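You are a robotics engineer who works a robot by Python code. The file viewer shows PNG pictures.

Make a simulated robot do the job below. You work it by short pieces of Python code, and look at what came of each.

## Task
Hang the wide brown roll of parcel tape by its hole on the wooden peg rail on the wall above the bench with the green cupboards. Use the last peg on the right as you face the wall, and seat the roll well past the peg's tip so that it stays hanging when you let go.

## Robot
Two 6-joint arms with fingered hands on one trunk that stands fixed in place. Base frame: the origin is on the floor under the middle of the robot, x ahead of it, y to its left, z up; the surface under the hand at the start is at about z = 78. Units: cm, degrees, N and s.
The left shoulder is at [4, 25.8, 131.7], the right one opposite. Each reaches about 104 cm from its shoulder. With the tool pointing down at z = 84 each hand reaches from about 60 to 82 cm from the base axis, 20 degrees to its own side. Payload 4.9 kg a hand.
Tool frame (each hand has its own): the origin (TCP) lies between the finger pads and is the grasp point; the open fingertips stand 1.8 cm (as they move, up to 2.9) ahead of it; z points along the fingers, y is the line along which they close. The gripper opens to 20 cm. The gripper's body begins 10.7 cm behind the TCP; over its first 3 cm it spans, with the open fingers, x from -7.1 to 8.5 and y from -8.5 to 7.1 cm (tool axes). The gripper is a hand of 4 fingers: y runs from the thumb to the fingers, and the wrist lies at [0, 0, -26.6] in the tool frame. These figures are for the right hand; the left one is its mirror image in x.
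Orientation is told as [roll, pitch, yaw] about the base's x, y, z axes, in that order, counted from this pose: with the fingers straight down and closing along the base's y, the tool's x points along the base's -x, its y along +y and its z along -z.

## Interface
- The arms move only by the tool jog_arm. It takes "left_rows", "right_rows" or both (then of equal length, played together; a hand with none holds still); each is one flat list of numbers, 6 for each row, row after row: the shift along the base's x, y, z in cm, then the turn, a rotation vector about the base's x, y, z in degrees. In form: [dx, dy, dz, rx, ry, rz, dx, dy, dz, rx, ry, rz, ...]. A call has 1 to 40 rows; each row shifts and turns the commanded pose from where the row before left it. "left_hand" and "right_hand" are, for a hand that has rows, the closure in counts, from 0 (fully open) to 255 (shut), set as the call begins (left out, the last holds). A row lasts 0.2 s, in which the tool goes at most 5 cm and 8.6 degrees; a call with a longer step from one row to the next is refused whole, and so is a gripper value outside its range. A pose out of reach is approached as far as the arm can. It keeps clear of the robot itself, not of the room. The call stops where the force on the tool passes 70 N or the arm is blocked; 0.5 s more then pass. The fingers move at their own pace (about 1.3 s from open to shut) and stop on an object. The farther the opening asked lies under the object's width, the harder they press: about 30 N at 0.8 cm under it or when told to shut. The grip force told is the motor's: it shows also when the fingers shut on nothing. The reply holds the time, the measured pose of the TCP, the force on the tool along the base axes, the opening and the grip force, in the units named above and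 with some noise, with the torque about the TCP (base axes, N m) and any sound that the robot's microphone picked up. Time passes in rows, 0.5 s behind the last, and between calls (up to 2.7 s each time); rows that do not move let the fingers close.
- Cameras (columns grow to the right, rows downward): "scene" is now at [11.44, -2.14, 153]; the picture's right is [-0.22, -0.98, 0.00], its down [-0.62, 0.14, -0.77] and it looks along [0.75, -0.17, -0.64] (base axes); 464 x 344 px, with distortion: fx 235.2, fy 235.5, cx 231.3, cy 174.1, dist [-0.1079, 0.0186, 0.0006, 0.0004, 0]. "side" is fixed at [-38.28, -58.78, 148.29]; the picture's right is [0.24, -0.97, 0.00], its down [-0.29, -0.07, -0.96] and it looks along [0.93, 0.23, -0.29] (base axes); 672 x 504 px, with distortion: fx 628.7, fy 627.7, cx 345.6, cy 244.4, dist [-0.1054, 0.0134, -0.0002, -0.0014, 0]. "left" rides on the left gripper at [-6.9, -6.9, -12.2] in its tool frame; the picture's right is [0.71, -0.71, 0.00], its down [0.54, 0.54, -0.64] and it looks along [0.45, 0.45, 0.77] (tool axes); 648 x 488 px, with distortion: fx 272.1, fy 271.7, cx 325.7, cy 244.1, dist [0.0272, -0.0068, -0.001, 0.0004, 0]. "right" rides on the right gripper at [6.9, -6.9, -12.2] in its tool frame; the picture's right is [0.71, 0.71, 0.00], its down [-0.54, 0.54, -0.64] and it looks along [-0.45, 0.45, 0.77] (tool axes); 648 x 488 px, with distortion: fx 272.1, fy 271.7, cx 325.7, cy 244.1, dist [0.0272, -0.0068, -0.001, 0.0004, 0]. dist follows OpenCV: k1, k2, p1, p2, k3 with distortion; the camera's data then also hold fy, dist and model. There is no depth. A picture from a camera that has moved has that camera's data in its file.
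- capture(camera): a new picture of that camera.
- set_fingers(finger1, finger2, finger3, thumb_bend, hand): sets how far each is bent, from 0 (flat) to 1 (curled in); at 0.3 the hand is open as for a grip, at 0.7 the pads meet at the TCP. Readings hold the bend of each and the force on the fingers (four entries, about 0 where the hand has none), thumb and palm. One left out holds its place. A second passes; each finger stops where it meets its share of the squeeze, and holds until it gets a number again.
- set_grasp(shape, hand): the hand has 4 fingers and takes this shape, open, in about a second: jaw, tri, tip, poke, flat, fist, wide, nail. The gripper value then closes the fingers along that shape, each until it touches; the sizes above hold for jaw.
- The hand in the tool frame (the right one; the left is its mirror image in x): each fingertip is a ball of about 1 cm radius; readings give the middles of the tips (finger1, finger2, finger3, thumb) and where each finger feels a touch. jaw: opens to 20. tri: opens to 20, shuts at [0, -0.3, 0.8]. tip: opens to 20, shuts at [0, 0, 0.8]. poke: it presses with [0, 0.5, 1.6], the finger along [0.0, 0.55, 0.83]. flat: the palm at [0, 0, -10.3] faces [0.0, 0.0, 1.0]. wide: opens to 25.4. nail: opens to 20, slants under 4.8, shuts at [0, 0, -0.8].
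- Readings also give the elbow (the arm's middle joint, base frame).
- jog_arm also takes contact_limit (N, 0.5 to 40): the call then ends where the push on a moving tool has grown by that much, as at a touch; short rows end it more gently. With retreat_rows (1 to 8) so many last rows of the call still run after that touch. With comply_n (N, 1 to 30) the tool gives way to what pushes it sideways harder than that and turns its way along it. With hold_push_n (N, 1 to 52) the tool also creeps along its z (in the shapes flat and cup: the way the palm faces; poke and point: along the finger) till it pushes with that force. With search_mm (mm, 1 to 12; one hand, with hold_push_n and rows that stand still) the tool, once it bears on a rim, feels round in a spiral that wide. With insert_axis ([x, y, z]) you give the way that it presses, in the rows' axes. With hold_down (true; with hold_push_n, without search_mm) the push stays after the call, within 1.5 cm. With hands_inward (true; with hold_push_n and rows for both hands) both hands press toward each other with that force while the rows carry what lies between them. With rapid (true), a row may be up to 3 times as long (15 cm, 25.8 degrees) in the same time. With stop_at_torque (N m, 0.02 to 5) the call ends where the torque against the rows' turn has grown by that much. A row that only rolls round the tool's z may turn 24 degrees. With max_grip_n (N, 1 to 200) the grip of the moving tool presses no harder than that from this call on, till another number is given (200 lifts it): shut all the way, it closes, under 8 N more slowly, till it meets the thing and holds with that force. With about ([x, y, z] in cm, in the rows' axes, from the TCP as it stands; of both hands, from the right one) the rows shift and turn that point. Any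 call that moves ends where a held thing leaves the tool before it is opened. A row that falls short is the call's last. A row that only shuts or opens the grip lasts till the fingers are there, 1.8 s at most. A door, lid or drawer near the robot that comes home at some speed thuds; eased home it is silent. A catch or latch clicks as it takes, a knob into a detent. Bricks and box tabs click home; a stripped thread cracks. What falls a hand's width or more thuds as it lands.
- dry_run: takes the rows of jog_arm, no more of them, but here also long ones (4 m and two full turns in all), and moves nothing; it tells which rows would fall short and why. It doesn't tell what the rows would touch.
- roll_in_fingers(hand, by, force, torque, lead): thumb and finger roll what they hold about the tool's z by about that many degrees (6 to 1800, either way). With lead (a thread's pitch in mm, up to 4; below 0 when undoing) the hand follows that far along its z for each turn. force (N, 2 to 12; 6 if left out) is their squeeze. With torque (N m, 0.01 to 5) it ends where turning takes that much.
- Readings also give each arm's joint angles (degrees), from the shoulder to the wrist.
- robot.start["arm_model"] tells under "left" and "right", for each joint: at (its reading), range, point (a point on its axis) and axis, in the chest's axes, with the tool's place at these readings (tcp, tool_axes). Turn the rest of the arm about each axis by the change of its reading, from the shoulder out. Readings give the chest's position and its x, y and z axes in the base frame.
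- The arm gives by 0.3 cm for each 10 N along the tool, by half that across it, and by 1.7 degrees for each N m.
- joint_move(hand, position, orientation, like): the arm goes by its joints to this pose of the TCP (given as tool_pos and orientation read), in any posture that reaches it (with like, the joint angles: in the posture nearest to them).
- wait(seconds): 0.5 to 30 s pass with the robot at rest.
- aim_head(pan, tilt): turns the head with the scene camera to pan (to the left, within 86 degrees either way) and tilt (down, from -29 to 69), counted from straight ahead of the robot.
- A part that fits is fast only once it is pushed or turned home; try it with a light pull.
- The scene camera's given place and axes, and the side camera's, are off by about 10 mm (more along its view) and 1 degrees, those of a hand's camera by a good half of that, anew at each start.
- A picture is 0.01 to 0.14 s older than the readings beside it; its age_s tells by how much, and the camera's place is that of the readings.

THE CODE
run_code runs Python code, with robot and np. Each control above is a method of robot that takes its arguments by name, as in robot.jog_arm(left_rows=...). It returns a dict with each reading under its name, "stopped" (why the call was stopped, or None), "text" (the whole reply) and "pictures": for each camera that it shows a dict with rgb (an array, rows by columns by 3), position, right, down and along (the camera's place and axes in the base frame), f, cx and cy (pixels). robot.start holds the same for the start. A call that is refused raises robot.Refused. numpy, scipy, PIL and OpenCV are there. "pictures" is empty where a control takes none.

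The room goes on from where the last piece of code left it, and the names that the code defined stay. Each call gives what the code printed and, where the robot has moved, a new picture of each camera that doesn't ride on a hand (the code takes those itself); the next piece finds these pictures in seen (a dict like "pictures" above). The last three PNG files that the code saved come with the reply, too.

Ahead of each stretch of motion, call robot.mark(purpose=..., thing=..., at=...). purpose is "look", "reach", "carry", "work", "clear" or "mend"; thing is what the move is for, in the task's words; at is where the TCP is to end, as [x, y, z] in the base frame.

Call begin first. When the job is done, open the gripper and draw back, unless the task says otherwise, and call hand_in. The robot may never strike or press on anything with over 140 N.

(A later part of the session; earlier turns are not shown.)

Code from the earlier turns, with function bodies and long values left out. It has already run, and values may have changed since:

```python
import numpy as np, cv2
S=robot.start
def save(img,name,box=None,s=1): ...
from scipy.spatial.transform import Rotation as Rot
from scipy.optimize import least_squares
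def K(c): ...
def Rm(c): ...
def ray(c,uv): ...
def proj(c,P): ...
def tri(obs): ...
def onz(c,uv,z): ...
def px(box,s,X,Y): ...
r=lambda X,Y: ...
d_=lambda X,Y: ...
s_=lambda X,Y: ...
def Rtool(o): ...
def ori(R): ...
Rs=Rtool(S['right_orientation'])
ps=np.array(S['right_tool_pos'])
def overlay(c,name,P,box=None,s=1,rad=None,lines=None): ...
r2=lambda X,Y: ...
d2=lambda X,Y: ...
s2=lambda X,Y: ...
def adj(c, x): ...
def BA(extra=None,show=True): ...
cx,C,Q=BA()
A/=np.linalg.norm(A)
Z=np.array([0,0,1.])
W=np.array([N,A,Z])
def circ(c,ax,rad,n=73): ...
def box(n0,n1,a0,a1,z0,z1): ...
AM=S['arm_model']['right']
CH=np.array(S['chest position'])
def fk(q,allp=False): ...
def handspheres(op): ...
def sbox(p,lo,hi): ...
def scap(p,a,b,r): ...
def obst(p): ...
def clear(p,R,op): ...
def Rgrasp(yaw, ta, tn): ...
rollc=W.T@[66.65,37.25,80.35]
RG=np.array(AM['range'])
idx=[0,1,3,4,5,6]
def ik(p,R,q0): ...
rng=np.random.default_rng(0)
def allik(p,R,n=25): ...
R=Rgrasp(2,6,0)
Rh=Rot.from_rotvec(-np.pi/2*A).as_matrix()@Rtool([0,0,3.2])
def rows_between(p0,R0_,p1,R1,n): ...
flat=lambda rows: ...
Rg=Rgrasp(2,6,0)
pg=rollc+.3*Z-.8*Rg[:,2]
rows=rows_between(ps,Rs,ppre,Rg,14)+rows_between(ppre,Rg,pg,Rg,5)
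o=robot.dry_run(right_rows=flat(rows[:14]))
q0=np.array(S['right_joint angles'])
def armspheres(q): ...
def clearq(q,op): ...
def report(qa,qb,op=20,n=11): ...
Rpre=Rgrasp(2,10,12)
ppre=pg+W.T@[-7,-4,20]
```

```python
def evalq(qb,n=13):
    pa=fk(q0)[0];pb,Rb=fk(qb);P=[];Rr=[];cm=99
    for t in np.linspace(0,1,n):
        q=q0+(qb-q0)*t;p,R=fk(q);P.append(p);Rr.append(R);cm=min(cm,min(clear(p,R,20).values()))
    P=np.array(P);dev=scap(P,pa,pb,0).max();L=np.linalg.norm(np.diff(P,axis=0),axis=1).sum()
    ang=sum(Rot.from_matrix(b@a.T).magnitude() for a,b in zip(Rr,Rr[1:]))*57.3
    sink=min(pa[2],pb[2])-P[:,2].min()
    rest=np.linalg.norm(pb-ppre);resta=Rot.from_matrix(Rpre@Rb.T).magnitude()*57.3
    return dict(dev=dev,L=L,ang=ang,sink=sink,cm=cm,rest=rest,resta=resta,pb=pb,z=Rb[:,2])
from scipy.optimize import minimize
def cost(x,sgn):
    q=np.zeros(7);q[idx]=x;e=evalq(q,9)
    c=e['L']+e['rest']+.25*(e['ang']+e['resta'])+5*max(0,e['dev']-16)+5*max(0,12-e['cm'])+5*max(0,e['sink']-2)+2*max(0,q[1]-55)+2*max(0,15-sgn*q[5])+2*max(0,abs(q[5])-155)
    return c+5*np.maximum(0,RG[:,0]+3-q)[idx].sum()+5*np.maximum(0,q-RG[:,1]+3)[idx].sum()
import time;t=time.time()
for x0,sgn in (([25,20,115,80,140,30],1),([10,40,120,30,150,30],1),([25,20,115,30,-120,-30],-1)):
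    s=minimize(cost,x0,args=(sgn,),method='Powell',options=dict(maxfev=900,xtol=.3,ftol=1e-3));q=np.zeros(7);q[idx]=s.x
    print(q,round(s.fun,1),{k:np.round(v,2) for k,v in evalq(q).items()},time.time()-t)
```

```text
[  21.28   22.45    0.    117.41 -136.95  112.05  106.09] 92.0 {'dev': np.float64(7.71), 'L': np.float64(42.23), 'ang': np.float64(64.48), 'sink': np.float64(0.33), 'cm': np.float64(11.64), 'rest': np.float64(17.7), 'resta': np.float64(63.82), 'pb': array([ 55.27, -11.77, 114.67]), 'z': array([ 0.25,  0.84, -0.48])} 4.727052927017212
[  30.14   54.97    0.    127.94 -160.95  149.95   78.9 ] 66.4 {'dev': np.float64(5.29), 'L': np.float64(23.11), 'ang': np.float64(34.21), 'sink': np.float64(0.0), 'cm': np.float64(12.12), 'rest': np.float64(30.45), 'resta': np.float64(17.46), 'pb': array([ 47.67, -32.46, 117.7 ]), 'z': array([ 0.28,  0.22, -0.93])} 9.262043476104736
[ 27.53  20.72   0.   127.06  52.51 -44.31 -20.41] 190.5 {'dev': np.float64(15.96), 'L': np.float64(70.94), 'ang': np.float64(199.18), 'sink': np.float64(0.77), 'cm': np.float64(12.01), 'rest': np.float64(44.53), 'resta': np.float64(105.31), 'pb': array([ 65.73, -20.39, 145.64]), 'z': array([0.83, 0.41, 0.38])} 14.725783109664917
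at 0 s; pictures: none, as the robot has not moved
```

```python
PT=np.array(AM['point']);AX=np.array(AM['axis']);AT=np.array(AM['at'])
def fkv(Qs):
    n=len(Qs);R=np.tile(np.eye(3),(n,1,1));t=np.zeros((n,3))
    for i in idx:
        Ri=Rot.from_rotvec(np.radians(Qs[:,i]-AT[i])[:,None]*AX[i]/np.linalg.norm(AX[i])).as_matrix()
        t=t+np.einsum('nij,nj->ni',R,PT[i]-Ri@PT[i]);R=R@Ri
    return t+R@np.array(AM['tcp'])+CH,R@np.array(AM['tool_axes']).T
H20=handspheres(20)
def pathstats(Qs):
    P,R=fkv(Qs);X=(P[:,None]+np.einsum('nij,kj->nki',R,H20[:,:3])).reshape(-1,3)@W.T
    ob=obst(X);ob['red']=scap(X,[70,-30,104],[85,-30,88],2.5)
    cm=min((v-np.tile(H20[:,3],len(Qs))).min() for v in ob.values())
    L=np.linalg.norm(np.diff(P,axis=0),axis=1).sum()
    ang=np.degrees(Rot.from_matrix(R[1:]@R[:-1].transpose(0,2,1)).magnitude().sum())
    return P,R,cm,L,ang
print('red lever',W@tri([(C['sd'],px((0,0),2,1150,805)),(C['rh'],px((0,0),2,50,10))])[0])
qpre={1:None,-1:None}
for q in allik(ppre,Rpre): qpre[int(np.sign(q[5]))]=q
ts=np.linspace(0,1,11)[:,None]
def ev2(q,sgn):
    P,R,cm,L,ang=pathstats(q0+(q-q0)*ts);dev=scap(P,P[0],P[-1],0).max();sink=min(P[0,2],P[-1,2])-P[:,2].min()
    P2,R2,cm2,L2,ang2=pathstats(q+(qpre[sgn]-q)*ts)
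    return dict(dev=dev,sink=sink,cm=cm,L=L,ang=ang,cm2=cm2,L2=L2,ang2=ang2,pb=P[-1],z=R[-1][:,2])
def cost2(x,sgn):
    q=np.zeros(7);q[idx]=x;e=ev2(q,sgn)
    return e['L']+e['L2']+.2*(e['ang']+e['ang2'])+5*max(0,e['dev']-14)+5*max(0,12-e['cm'])+5*max(0,e['sink']-1.5)+2*max(0,q[1]-60)+2*max(0,25-sgn*q[5])+2*max(0,q[3]-136)
from scipy.optimize import differential_evolution
best={}
for sgn in (1,-1):
    t=time.time()
    s=differential_evolution(cost2,[(-40,70),(-15,65),(70,138),(-160,160),(20,155) if sgn>0 else (-155,-20),(-168,168)],args=(sgn,),maxiter=45,popsize=12,seed=1,polish=False)
    q=np.zeros(7);q[idx]=s.x;best[sgn]=q
    print(q,round(s.fun,1),{k:np.round(v,2).tolist() for k,v in ev2(q,sgn).items()},time.time()-t)
```

```text
red lever [ 70.62 -30.37 107.72]
[ 21.15 -14.92   0.    95.26 -54.94 154.39  52.42] 158.2 {'dev': 5.5, 'sink': 0.0, 'cm': 12.09, 'L': 22.24, 'ang': 207.16, 'cm2': -0.31, 'L2': 60.89, 'ang2': 168.3, 'pb': [37.22, -26.34, 128.39], 'z': [-0.75, -0.38, 0.54]} 9.165255546569824
[ 11.43  42.92   0.   135.65  73.38 -25.24 -49.24] 167.3 {'dev': 14.0, 'sink': 1.56, 'cm': 20.09, 'L': 62.02, 'ang': 187.7, 'cm2': -0.46, 'L2': 46.91, 'ang2': 102.53, 'pb': [57.08, -16.55, 138.97], 'z': [0.7, 0.63, 0.32]} 6.363246917724609
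at 0 s; pictures: none, as the robot has not moved
```

```python
Rpre=Rgrasp(2,9,14);ppre=pg+W.T@[-7,-3.5,18]
for q in allik(ppre,Rpre): qpre[int(np.sign(q[5]))]=q;print(q)
def ev3(x):
    q1=np.zeros(7);q2=np.zeros(7);q1[idx]=x[:6];q2[idx]=x[6:]
    a=pathstats(q0+(q1-q0)*ts);b=pathstats(q1+(q2-q1)*ts);c=pathstats(q2+(qpre[-1]-q2)*ts[:9])
    L3=c[3]+np.linalg.norm(c[0][-1]-ppre)
    P=b[0];dev=scap(P,P[0],P[-1],0).max();sink=min(P[0,2],P[-1,2])-P[:,2].min()
    return dict(L=[a[3],b[3],L3],ang=[a[4],b[4],c[4]+np.degrees(Rot.from_matrix(Rpre@c[1][-1].T).magnitude())],cm=[a[2],b[2],c[2]],dev=dev,sink=sink,p1=P[0],p2=P[-1],z1=b[1][0][:,2],z2=b[1][-1][:,2]),q1,q2
def cost3(x):
    e,q1,q2=ev3(x)
    return sum(e['L'])+.2*sum(e['ang'])+5*max(0,e['dev']-10)+5*max(0,11-min(e['cm'][:2]))+3*max(0,4-e['cm'][2])+5*max(0,e['sink']-1.5)
bnds=[(-40,50),(112,140),(100,134),(-150,0),(25,110),(-165,165),(-40,50),(0,62),(100,134),(-50,150),(-120,-28),(-165,165)]
for x0 in ([5,115,122,-90,26,100,5,58,125,70,-30,-50],[-10,115,128,-70,26,80,0,40,125,60,-50,-50]):
    t=time.time();s=minimize(cost3,x0,bounds=bnds,method='SLSQP',options=dict(maxiter=150,eps=.05))
    e,q1,q2=ev3(s.x);print(q1,q2,round(s.fun,1),{k:np.round(v,1).tolist() for k,v in e.items()},time.time()-t)
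```

```text
[ 32.25 -19.27   0.    94.55 101.94 142.13  29.54]
[  32.24  -19.28    0.     94.56   33.05 -142.15  -39.35]
[-11.79 140.     0.   116.51 -30.5   25.   105.48] [ -7.02  40.1    0.   134.    37.37 -28.   -46.17] 126.2 {'L': [29.9, 10.8, 39.1], 'ang': [44.7, 70.3, 89.3], 'cm': [13.8, 11.0, 2.1], 'dev': 2.7, 'sink': 0.0, 'p1': [61.3, -31.1, 119.9], 'p2': [61.1, -22.8, 119.6], 'z1': [0.5, 0.3, -0.8], 'z2': [0.9, 0.4, 0.0]} 3.0831425189971924
[ -9.98 139.43   0.   117.22 -23.77  25.31  91.32] [-10.71  21.62   0.   134.    14.71 -29.33 -46.19] 118.8 {'L': [29.9, 7.8, 34.7], 'ang': [51.6, 79.8, 90.4], 'cm': [15.0, 11.0, 3.3], 'dev': 1.7, 'sink': 0.0, 'p1': [60.9, -29.6, 121.6], 'p2': [61.6, -25.7, 117.0], 'z1': [0.5, 0.4, -0.7], 'z2': [1.0, 0.2, 0.1]} 6.168780088424683
at 0 s; pictures: none, as the robot has not moved
```

```python
q1=np.array([-8,136,0,117,-28,28,92.]);q2=np.array([-7,22,0,132,17,-34,-46.])
e,_,_=ev3(np.r_[q1[idx],q2[idx]]);print({k:np.round(v,1).tolist() for k,v in e.items()})
report(q1,q2,12.4)
def resample(P,Rl,vmax=3.6,wmax=7.,ramp=2.5):
    P=np.array(P);Rl=np.array(Rl)
    d=np.maximum(np.linalg.norm(np.diff(P,axis=0),axis=1)/vmax,np.degrees(Rot.from_matrix(Rl[1:]@Rl[:-1].transpose(0,2,1)).magnitude())/wmax)
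    s=np.r_[0,np.cumsum(d+1e-9)];n=2
    while True:
        k=np.arange(n)+.5;v=np.minimum(1,np.minimum(k,n-k)/ramp+.08)
        if v.sum()>=s[-1]: break
        n+=1
    u=np.r_[0,np.cumsum(v)]/v.sum()*s[-1];u[-1]=s[-1]
    from scipy.spatial.transform import Slerp
    return np.array([np.interp(u,s,P[:,i]) for i in range(3)]).T,Slerp(s,Rot.from_matrix(Rl))(np.clip(u,0,s[-1])).as_matrix()
def torows(P,Rl):
    return [list(np.r_[P[i+1]-P[i],Rot.from_matrix(Rl[i+1]@Rl[i].T).as_rotvec(degrees=True)]) for i in range(len(P)-1)]
P1,R1=fkv(q0+(q1-q0)*np.linspace(0,1,60)[:,None]);P1,R1=resample(P1,R1)
rows1=torows(P1,R1);print(np.array(rows1))
print(robot.dry_run(right_rows=flat(rows1))['text'])
```

```text
{'L': [29.0, 12.4, 33.7], 'ang': [52.1, 81.0, 87.5], 'cm': [14.4, 9.0, 2.8], 'dev': 3.4, 'sink': 0.0, 'p1': [60.5, -30.0, 122.6], 'p2': [63.5, -26.7, 117.0], 'z1': [0.5, 0.4, -0.7], 'z2': [1.0, 0.1, 0.1]}
0.0 tcp [ 60.5  -30.04 122.61] z [ 0.54  0.42 -0.73] elb [ 11.   -51.71 157.86] dev 0.0 shelf 14.9 shelf 18.2
0.1 tcp [ 61.34 -28.97 122.75] z [ 0.61  0.54 -0.58] elb [ 10.18 -56.5  152.27] dev 1.2 shelf 15.2 shelf 17.6
0.2 tcp [ 62.15 -28.41 123.13] z [ 0.68  0.6  -0.42] elb [  9.26 -60.08 145.85] dev 2.1 lever 15.2 shelf 18.2
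0.3 tcp [ 62.87 -28.34 123.5 ] z [ 0.74  0.62 -0.26] elb [  8.29 -62.31 138.86] dev 2.9 blue 15.2 shelf 19.9
0.4 tcp [ 63.47 -28.67 123.61] z [ 0.8   0.58 -0.12] elb [  7.3  -63.09 131.56] dev 3.2 blue 13.9 blue 20.0
0.5 tcp [ 63.91 -29.18 123.31] z [ 0.86  0.52 -0.01] elb [  6.34 -62.41 124.25] dev 3.4 blue 12.9 blue 17.6
0.6 tcp [ 64.18 -29.65 122.54] z [0.9  0.43 0.07] elb [  5.44 -60.28 117.21] dev 3.2 blue 12.1 blue 16.1
0.7 tcp [ 64.27 -29.81 121.34] z [0.93 0.34 0.11] elb [  4.63 -56.78 110.73] dev 2.9 blue 11.5 blue 15.6
0.8 tcp [ 64.18 -29.45 119.86] z [0.96 0.26 0.12] elb [  3.95 -52.07 105.06] dev 2.4 lever 11.4 blue 16.1
0.9 tcp [ 63.93 -28.44 118.32] z [0.98 0.19 0.1 ] elb [  3.42 -46.32 100.42] dev 1.4 lever 10.5 bench 14.4
1.0 tcp [ 63.54 -26.73 116.98] z [0.99 0.15 0.06] elb [  3.05 -39.75  97.  ] dev 0.0 lever 10.5 bench 11.0
[[ 0.67  0.37 -0.34  0.89 -0.61  1.42]
 [ 1.66  0.98 -0.83  2.25 -1.66  3.31]
 [ 2.57  1.59 -1.19  3.5  -2.93  4.39]
 [ 2.63  1.64 -1.08  3.52 -3.39  3.59]
 [ 2.7   1.59 -0.95  3.43 -3.81  2.74]
 [ 2.81  1.46 -0.84  3.25 -4.22  1.87]
 [ 2.95  1.22 -0.74  2.95 -4.6   0.96]
 [ 3.08  0.87 -0.68  2.51 -4.93  0.  ]
 [ 3.18  0.39 -0.67  1.89 -5.17 -1.  ]
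 [ 2.17 -0.06 -0.48  0.84 -3.57 -1.24]
 [ 0.89 -0.11 -0.21  0.23 -1.46 -0.64]]
every row is in reach
right fingertips at the last pose, as now bent (base frame): [[51.8, -26.4, 117.0], [61.2, -20.4, 127.6], [70.1, -33.0, 126.9], [60.6, -39.1, 116.3]]
at 0 s; pictures: scene, side
```

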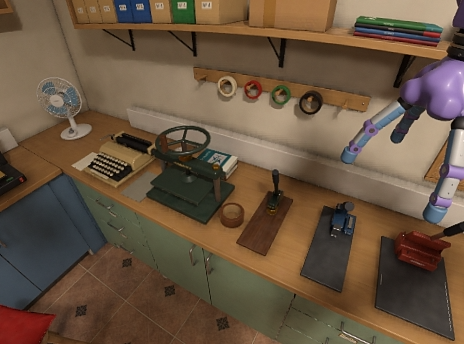

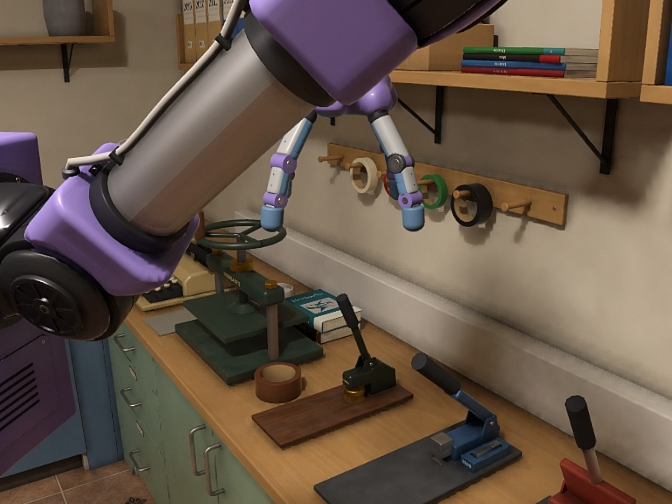

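```python
def show(o,keys=('tool_pos','orientation','force','torque','opening','grip_force','finger forces','fingertips','joint angles','elbow')):
    print('t',o['time_s'],'stopped',o['stopped'])
    for k in keys: print(' ',k,o['right_'+k])
    extra=[l for l in o['text'].split('\n') if not l.startswith(('left_','right_','chest','head','time_s'))]
    print(extra)
robot.mark(purpose='reach',thing='wide brown roll of parcel tape',at=[float(x) for x in pg])
o1=robot.jog_arm(right_rows=flat(rows1),right_hand=98);show(o1)
cmdp,cmdR=P1[-1],R1[-1]
pic1={k:robot.capture(camera=k)['pictures'][k] for k in ('right','scene','side')}
save(pic1['right']['rgb'],'a.png',None,2)
print(fk(o1['right_joint angles'])[0])
```

```text
t 2.6 stopped None
  tool_pos [60.46, -30.12, 122.49]
  orientation [35.1, -26.6, -19.7]
  force [-0.1, 0.5, -0.7]
  torque [-0.01, 0.02, -0.03]
  opening 12.22
  grip_force 0.0
  finger forces [0.0, 0.0, 0.1, 0.1, 0.0, 0.0]
  fingertips [[7.13, 0.01, 0.84], [0.04, 7.14, 0.75], [-7.1, -0.06, 0.85], [-0.06, -7.07, 0.75]]
  joint angles [-8.2, 136.1, 0.0, 116.9, -28.0, 28.3, 91.8]
  elbow [11.0, -51.7, 157.69]
["right joints allow a turn about the tool's z of: [80.0, -260.0]"]
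[ 60.43 -30.08 122.42]
at 3 s; pictures: scene, side, a.png
```

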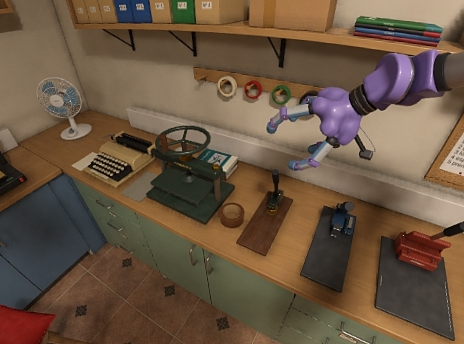

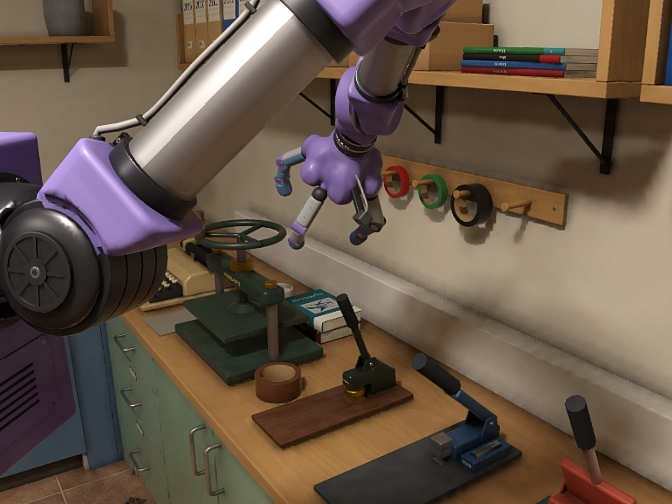

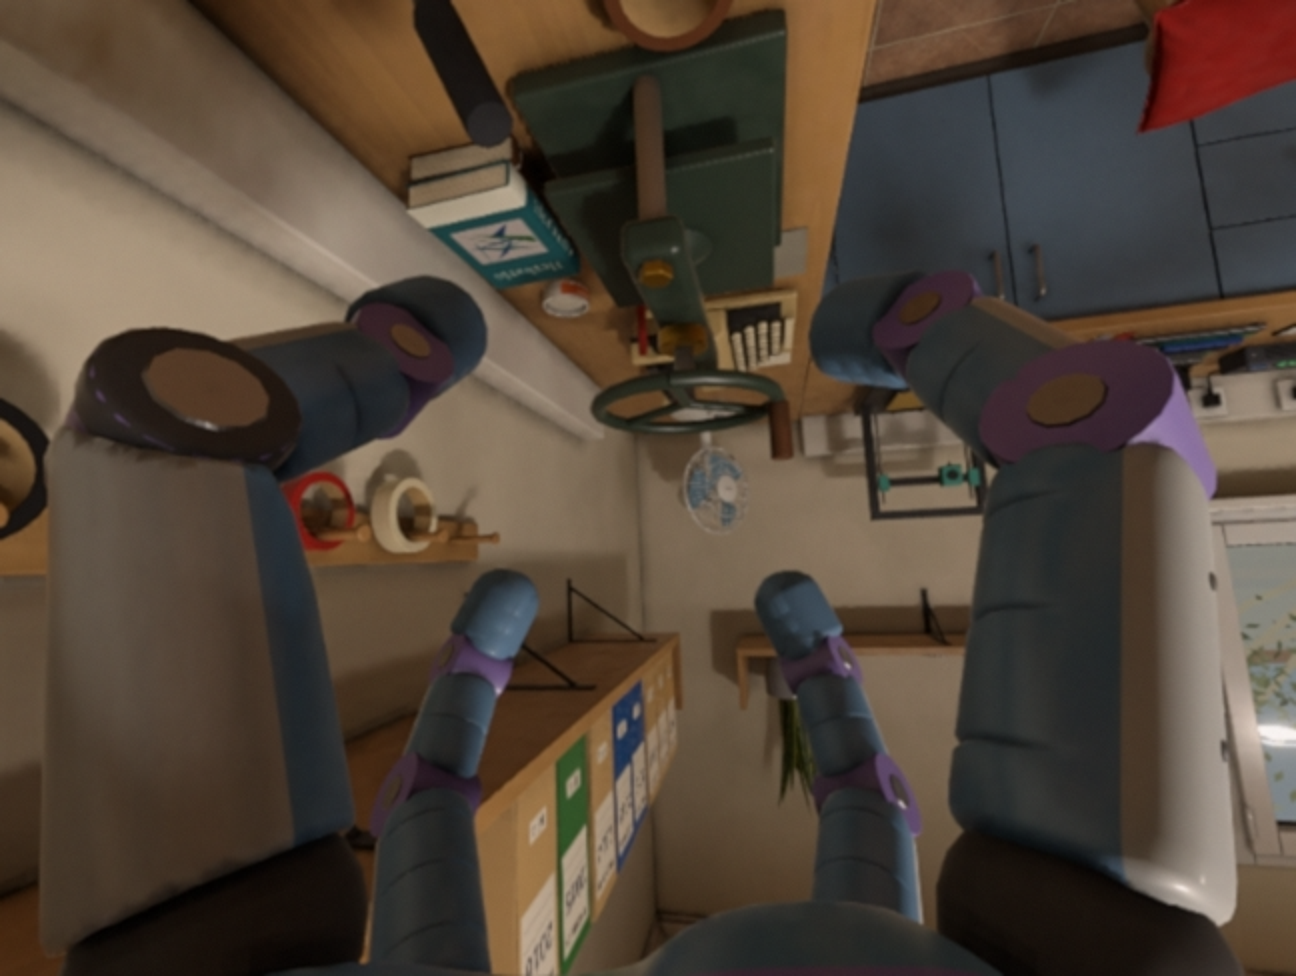

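```python
p2,R2=fk(q2);print(p2,ori(R2))
try:
    o2=robot.joint_move(hand='right',position=[float(x) for x in p2],orientation=[float(x) for x in ori(R2)],like=[float(x) for x in q2]);show(o2)
    pic2={k:robot.capture(camera=k)['pictures'][k] for k in ('right','scene','side')}
    save(pic2['right']['rgb'],'a.png',None,2)
except robot.Refused as e: print('refused',e)
```

```text
[ 63.54 -26.73 116.98] [ 99.87 -69.36 -90.65]
refused it found no way there; nothing moved
at 3 s; pictures: scene, side
```

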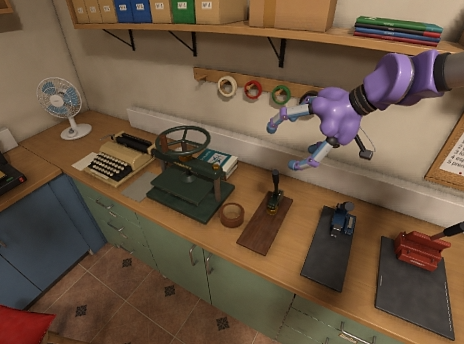

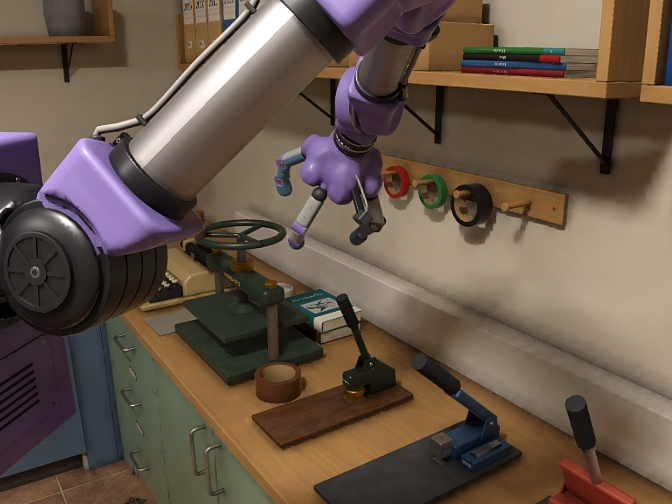

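```python
qc=np.array(o1['right_joint angles'])
print('cam at q2',p2+R2@[6.9,-6.9,-12.2])
def evc(q):
    b=pathstats(qc+(q-qc)*ts);P=b[0]
    c=pathstats(q+(qpre[-1]-q)*ts)
    return dict(L=b[3],ang=b[4],cm=b[2],dev=scap(P,P[0],P[-1],0).max(),sink=min(P[0,2],P[-1,2])-P[:,2].min(),zmax=P[:,2].max(),p=P[-1],z=b[1][-1][:,2],L2=c[3],ang2=c[4])
cands=[[0,15,0,124,20,-50,-46],[5,10,0,122,25,-65,-46],[0,30,0,125,30,-45,-46],[0,45,0,128,45,-40,-46],[10,5,0,118,25,-80,-46],[15,0,0,115,25,-100,-46],[-3,55,0,128,45,-30,-46],[5,20,0,128,30,-60,-46]]
for q in cands:
    q=np.array(q,float);print(q,{k:np.round(v,1).tolist() for k,v in evc(q).items()})
save(seen['scene']['rgb'],'a.png',(250,30,464,200),6)
```

```text
cam at q2 [ 52.64 -32.5  107.39]
[  0.  15.   0. 124.  20. -50. -46.] {'L': 30.8, 'ang': 89.3, 'cm': 1.0, 'dev': 10.1, 'sink': 0.0, 'zmax': 126.2, 'p': [68.3, -29.3, 110.1], 'z': [1.0, 0.0, -0.2], 'L2': 25.5, 'ang2': 72.6}
[  5.  10.   0. 122.  25. -65. -46.] {'L': 42.4, 'ang': 101.1, 'cm': 0.7, 'dev': 14.3, 'sink': 0.0, 'zmax': 128.3, 'p': [69.4, -28.1, 107.9], 'z': [0.9, 0.0, -0.3], 'L2': 20.7, 'ang2': 62.3}
[  0.  30.   0. 125.  30. -45. -46.] {'L': 26.8, 'ang': 80.0, 'cm': 2.6, 'dev': 9.2, 'sink': 0.0, 'zmax': 126.9, 'p': [67.8, -30.4, 113.3], 'z': [1.0, 0.2, -0.1], 'L2': 31.4, 'ang2': 75.1}
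[  0.  45.   0. 128.  45. -40. -46.] {'L': 22.0, 'ang': 69.5, 'cm': 7.8, 'dev': 7.6, 'sink': 0.0, 'zmax': 127.4, 'p': [65.5, -28.0, 117.4], 'z': [0.9, 0.3, -0.1], 'L2': 37.0, 'ang2': 77.6}
[ 10.   5.   0. 118.  25. -80. -46.] {'L': 56.1, 'ang': 120.7, 'cm': 0.8, 'dev': 19.3, 'sink': 0.0, 'zmax': 130.4, 'p': [70.2, -28.2, 104.4], 'z': [0.9, -0.0, -0.5], 'L2': 17.2, 'ang2': 50.7}
[  15.    0.    0.  115.   25. -100.  -46.] {'L': 70.0, 'ang': 147.3, 'cm': -1.8, 'dev': 24.3, 'sink': 0.0, 'zmax': 132.7, 'p': [68.7, -28.4, 101.5], 'z': [0.7, -0.1, -0.7], 'L2': 15.0, 'ang2': 35.9}
[ -3.  55.   0. 128.  45. -30. -46.] {'L': 17.1, 'ang': 65.2, 'cm': 8.8, 'dev': 5.9, 'sink': 0.0, 'zmax': 126.3, 'p': [64.6, -28.3, 118.2], 'z': [0.9, 0.4, -0.1], 'L2': 42.4, 'ang2': 82.9}
[  5.  20.   0. 128.  30. -60. -46.] {'L': 30.6, 'ang': 90.0, 'cm': 4.4, 'dev': 11.1, 'sink': 0.0, 'zmax': 128.8, 'p': [67.8, -28.3, 115.7], 'z': [1.0, 0.1, -0.2], 'L2': 28.1, 'ang2': 70.3}
at 3 s; pictures: a.png
```

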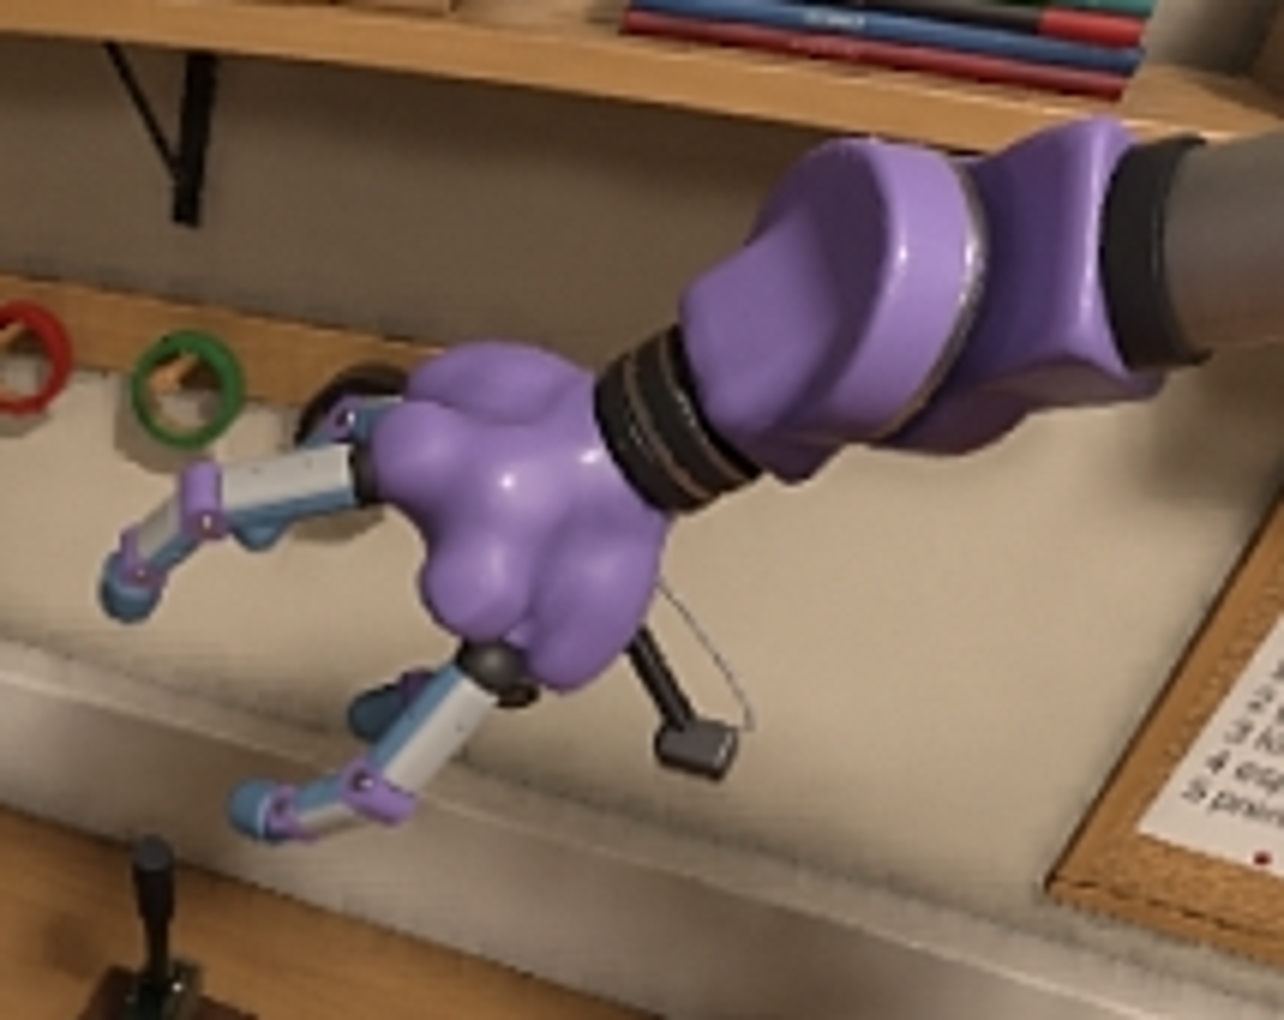

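```python
_hs=handspheres
def handspheres(op):
    return np.vstack([_hs(op),[[8.2,-8.2,-14.3,2.3]]])
H20=handspheres(12.3)
o2=None
for q in ([2,42,0,128,45,-44,-46],[0,55,0,127,50,-36,-46]):
    q=np.array(q,float);e=evc(q);print(q,{k:np.round(v,1).tolist() for k,v in e.items()})
    if e['cm']<7 or e['dev']>14: continue
    p2,R2=fk(q)
    try:
        o2=robot.joint_move(hand='right',position=[float(x) for x in p2],orientation=[float(x) for x in ori(R2)],like=[float(x) for x in q]);show(o2);q2=q
        pic2={k:robot.capture(camera=k)['pictures'][k] for k in ('right','scene','side')}
        save(pic2['right']['rgb'],'a.png',None,2);break
    except robot.Refused as ex: print('refused',ex)
```

```text
[  2.  42.   0. 128.  45. -44. -46.] {'L': 23.8, 'ang': 72.3, 'cm': 8.9, 'dev': 8.6, 'sink': 0.0, 'zmax': 128.1, 'p': [66.1, -27.9, 118.0], 'z': [0.9, 0.3, -0.1], 'L2': 35.9, 'ang2': 76.3}
t 8.8 stopped None
  tool_pos [66.17, -27.77, 118.07]
  orientation [67.1, -70.1, -50.3]
  force [-0.8, -0.4, 0.3]
  torque [0.0, 0.03, -0.02]
  opening 12.24
  grip_force 0.1
  finger forces [0.0, 0.0, 0.0, 0.1, 0.0, 0.1]
  fingertips [[7.13, 0.01, 0.84], [0.04, 7.14, 0.75], [-7.1, -0.06, 0.85], [-0.06, -7.07, 0.75]]
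  joint angles [-32.7, 138.1, 0.0, 128.0, 124.5, 60.0, -107.2]
  elbow [21.9, -50.72, 153.28]
[]
at 9 s; pictures: scene, side, a.png
```

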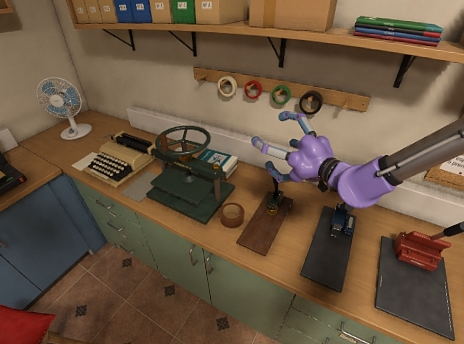

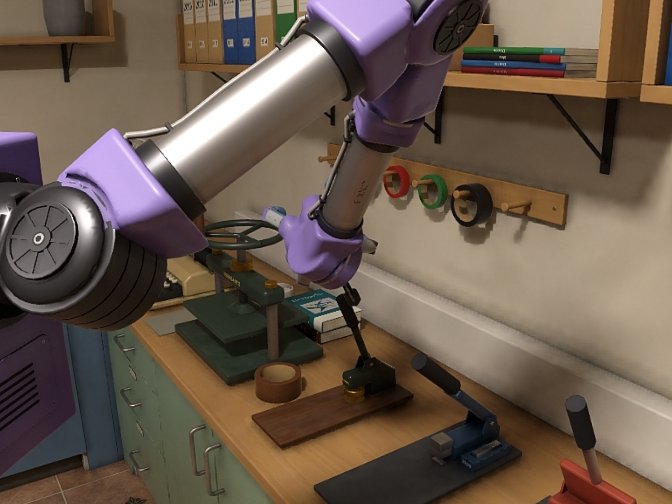

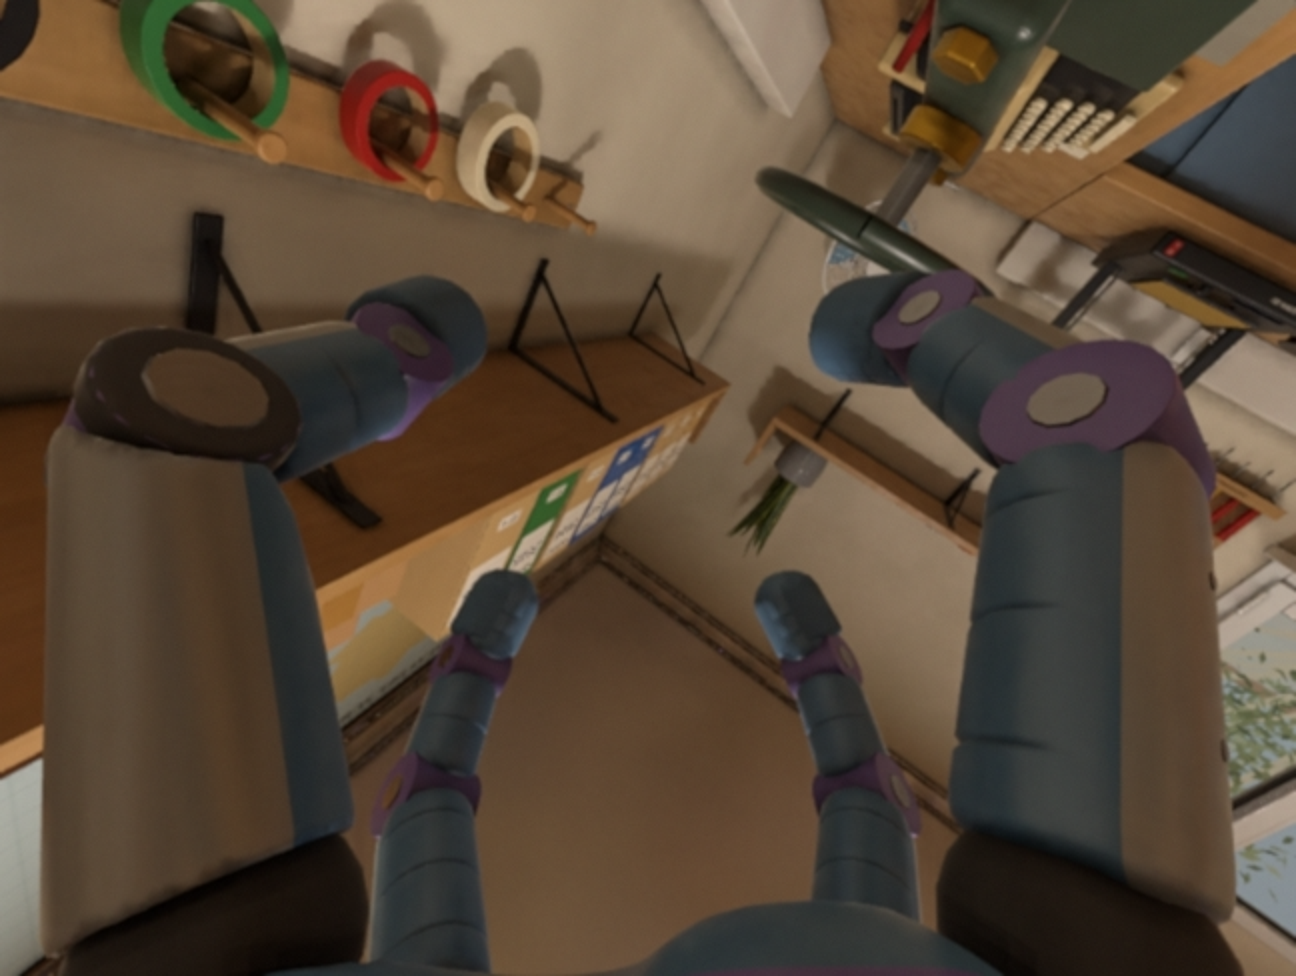

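```python
qc=np.array(o2['right_joint angles']);pc=np.array(o2['right_tool_pos']);Rc=Rtool(o2['right_orientation'])
for q in allik(pc,Rc,40): print('here',q)
pp,RR=fk(np.array([-7,22,0,132,17,-34,-46.]))
print(robot.dry_run(right_rows=flat(rows_between(pc,Rc,pp,RR,4)))['text'])
print(robot.dry_run(right_rows=flat(rows_between(pc,Rc,ppre,Rpre,12)))['text'])
report(qc,qpre[1],12.3)
```

```text
here [   2.32   41.09    0.    127.94 -158.05   44.65  110.41]
here [-32.9  138.92   0.   127.95 -22.77 -60.54 105.61]
here [  2.32  41.09   0.   127.95  45.14 -44.66 -46.34]
here [ -32.9   138.95    0.    127.94  124.7    60.55 -106.93]
right hand would fall short: row 3, 4 (row 3: joint 2 at its end (1 is at the shoulder); short by 0.6 cm and 3.0 degrees; another posture of the arm reaches the last pose)
right fingertips at the last pose, as now bent (base frame): [[64.4, -24.3, 110.4], [63.1, -20.2, 119.5], [64.3, -29.2, 123.7], [65.4, -33.3, 114.6]]
right hand would fall short: row 2, 3, 4, 5, 6, 7, 8, 9, 10, 11, 12 (row 2: joint 2 at its end (1 is at the shoulder); short by 1.1 cm and 3.0 degrees; no clear posture reaches the last pose from here; it does with the tool turned by [14.0, 1.0, 4.0] degrees about the base axes)
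right fingertips at the last pose, as now bent (base frame): [[60.2, -15.1, 96.6], [66.8, -7.7, 98.3], [73.9, -14.4, 100.6], [67.2, -21.8, 99.1]]
0.0 tcp [ 66.08 -27.88 118.09] z [ 0.94  0.31 -0.13] elb [ 21.78 -50.7  153.34] dev 0.0 blue 9.8 blue 18.5
0.1 tcp [ 68.22 -38.3  127.72] z [0.98 0.08 0.16] elb [ 15.78 -57.3  148.21] dev 14.3 shelf 8.2 blue 17.8
0.2 tcp [ 66.71 -49.89 133.51] z [ 0.91 -0.21  0.36] elb [ 10.71 -61.54 140.68] dev 26.9 shelf 3.6 blue 17.0
0.3 tcp [ 62.96 -60.67 134.28] z [ 0.75 -0.5   0.43] elb [  7.34 -63.09 131.55] dev 36.7 shelf -0.8 blue 15.7
0.4 tcp [ 58.81 -68.69 130.01] z [ 0.56 -0.75  0.34] elb [  6.15 -61.85 121.85] dev 43.1 shelf 2.7 blue 13.5
0.5 tcp [ 55.95 -72.28 121.86] z [ 0.39 -0.91  0.13] elb [  7.22 -57.9  112.73] dev 45.7 shelf 8.7 blue 10.5
0.6 tcp [ 55.49 -70.43 111.9 ] z [ 0.28 -0.95 -0.16] elb [ 10.22 -51.54 105.27] dev 44.3 blue 7.8 blue 7.9
0.7 tcp [ 57.56 -62.85 102.66] z [ 0.23 -0.86 -0.46] elb [ 14.5  -43.26 100.31] dev 39.2 blue 0.4 blue 7.0
0.8 tcp [ 61.32 -50.09  96.54] z [ 0.23 -0.65 -0.72] elb [ 19.14 -33.66  98.39] dev 31.0 blue -1.7 blue 11.1
0.9 tcp [ 65.12 -33.41  95.25] z [ 0.26 -0.37 -0.89] elb [ 23.15 -23.47  99.62] dev 17.8 lever -0.7 bench 13.6
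1.0 tcp [ 66.92 -14.61  99.45] z [ 0.28 -0.04 -0.96] elb [ 25.58 -13.46 103.7 ] dev 0.0 beam 5.5 bench 17.7
at 9 s; pictures: scene, side
```

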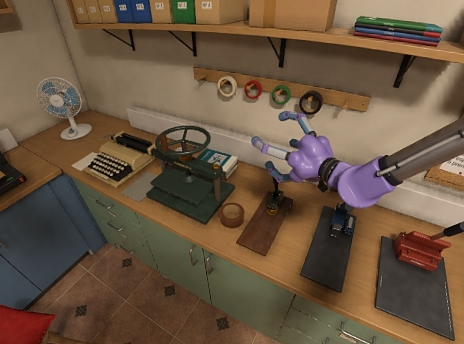

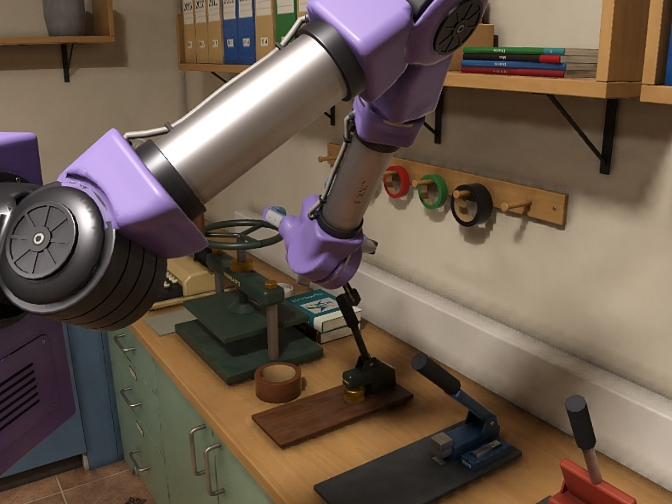

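```python
import re
def probe(p,R):
    t=robot.dry_run(right_rows=flat(rows_between(pc,Rc,p,R,1)))['text'].split('\n')[0]
    return t.split('; ',2)[-1][:170]
def probeq(q):
    q=np.array(q,float);p,R,P=fk(q,True);c,ca=clearq(q,12.3)
    print(q,'tcp',p,'elb',P[3],'clr %.1f'%min(c.values()),'|',probe(p,R))
for q in ([20,10,0,60,30,-60,0],[30,5,0,45,30,-80,0],[60,25,0,30,30,-30,0],[-7,30,0,132,17,-34,-46],[2,30,0,128,45,-44,-46],[10,25,0,125,45,-60,-46],[20,10,0,115,40,-90,-46],
          [32,-5,0,95,33,-130,-39],[32,-10,0,95,33,-130,-39],[32,-14,0,95,33,-130,-39],[32,-17,0,95,33,-130,-39],[45,-10,0,76,33,-140,-39],[45,-14,0,70,33,-130,-39],[45.7,-6,0,47.6,34.6,-108,-53]): probeq(q)
```

```text
[ 20.  10.   0.  60.  30. -60.   0.] tcp [ 71.17 -35.77  65.35] elb [ 19.67 -32.25  98.33] clr -17.9 | another posture of the arm reaches the last pose)
[ 30.   5.   0.  45.  30. -80.   0.] tcp [ 66.5  -30.72  61.49] elb [ 25.44 -29.03 101.18] clr -19.3 | another posture of the arm reaches the last pose)
[ 60.  25.   0.  30.  30. -30.   0.] tcp [ 95.2  -63.81 105.62] elb [ 34.95 -41.54 117.67] clr -9.8 | another posture of the arm reaches the last pose)
[ -7.  30.   0. 132.  17. -34. -46.] tcp [ 63.56 -27.75 117.18] elb [  3.33 -44.43  99.26] clr 9.4 | another posture of the arm reaches the last pose)
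[  2.  30.   0. 128.  45. -44. -46.] tcp [ 66.08 -24.57 117.95] elb [  8.42 -44.43  99.55] clr 10.0 | another posture of the arm reaches the last pose)
[ 10.  25.   0. 125.  45. -60. -46.] tcp [ 69.13 -26.22 118.17] elb [ 13.12 -41.54  99.  ] clr 10.3 | another posture of the arm reaches the last pose)
[ 20.  10.   0. 115.  40. -90. -46.] tcp [ 72.84 -27.42 110.25] elb [ 19.67 -32.25  98.33] clr 3.8 | another posture of the arm reaches the last pose)
[  32.   -5.    0.   95.   33. -130.  -39.] tcp [ 70.65 -26.55  99.15] elb [ 26.5  -22.52 101.95] clr -0.0 | another posture of the arm reaches the last pose)
[  32.  -10.    0.   95.   33. -130.  -39.] tcp [ 70.56 -21.06  99.29] elb [ 26.27 -19.29 102.31] clr 1.5 | another posture of the arm reaches the last pose)
[  32.  -14.    0.   95.   33. -130.  -39.] tcp [ 70.31 -16.69  99.7 ] elb [ 25.98 -16.75 102.77] clr 4.4 | no clear posture reaches the last pose from here; it does with the tool turned by [1.0, 15.0, 1.0] degrees about the base axes)
[  32.  -17.    0.   95.   33. -130.  -39.] tcp [ 70.01 -13.44 100.18] elb [ 25.71 -14.86 103.21] clr 4.1 | no clear posture reaches the last pose from here; it does with the tool turned by [1.0, 15.0, 1.0] degrees about the base axes)
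[  45.  -10.    0.   76.   33. -140.  -39.] tcp [ 73.56 -22.33 100.44] elb [ 32.32 -19.29 108.07] clr 0.4 | another posture of the arm reaches the last pose)
[  45.  -14.    0.   70.   33. -130.  -39.] tcp [ 74.66 -13.59  96.68] elb [ 31.94 -16.75 108.45] clr -1.4 | another posture of the arm reaches the last pose)
[  45.7   -6.     0.    47.6   34.6 -108.   -53. ] tcp [ 74.59 -16.7   80.87] elb [ 32.87 -21.87 108.17] clr 0.5 | another posture of the arm reaches the last pose)
at 9 s; pictures: scene, side
```

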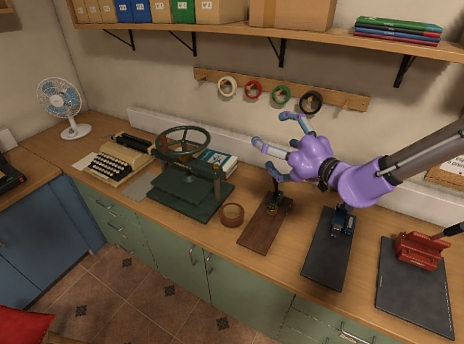

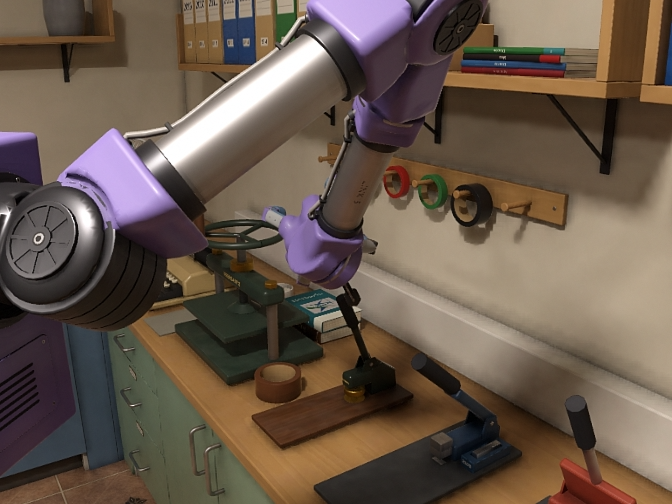

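```python
robot.mark(purpose='look',thing='free space for the right elbow beside the bench',at=[float(x) for x in pc])
oh=robot.aim_head(pan=-75,tilt=48);print(oh['head pan, tilt'],oh['time_s'])
sc2=robot.capture(camera='scene')['pictures']['scene']
qa=np.array(o1['right_joint angles']);qb=np.array([2,42,0,128,45,-44,-46.])
el=np.array([fk(qa+(qb-qa)*t,True)[2][3] for t in np.linspace(0,1,20)])
overlay(adj(sc2,cx['sc']),'a.png',el,None,3)
```

```text
[-74.9, 48.0] 10.5
at 10 s; pictures: scene, side, a.png
```

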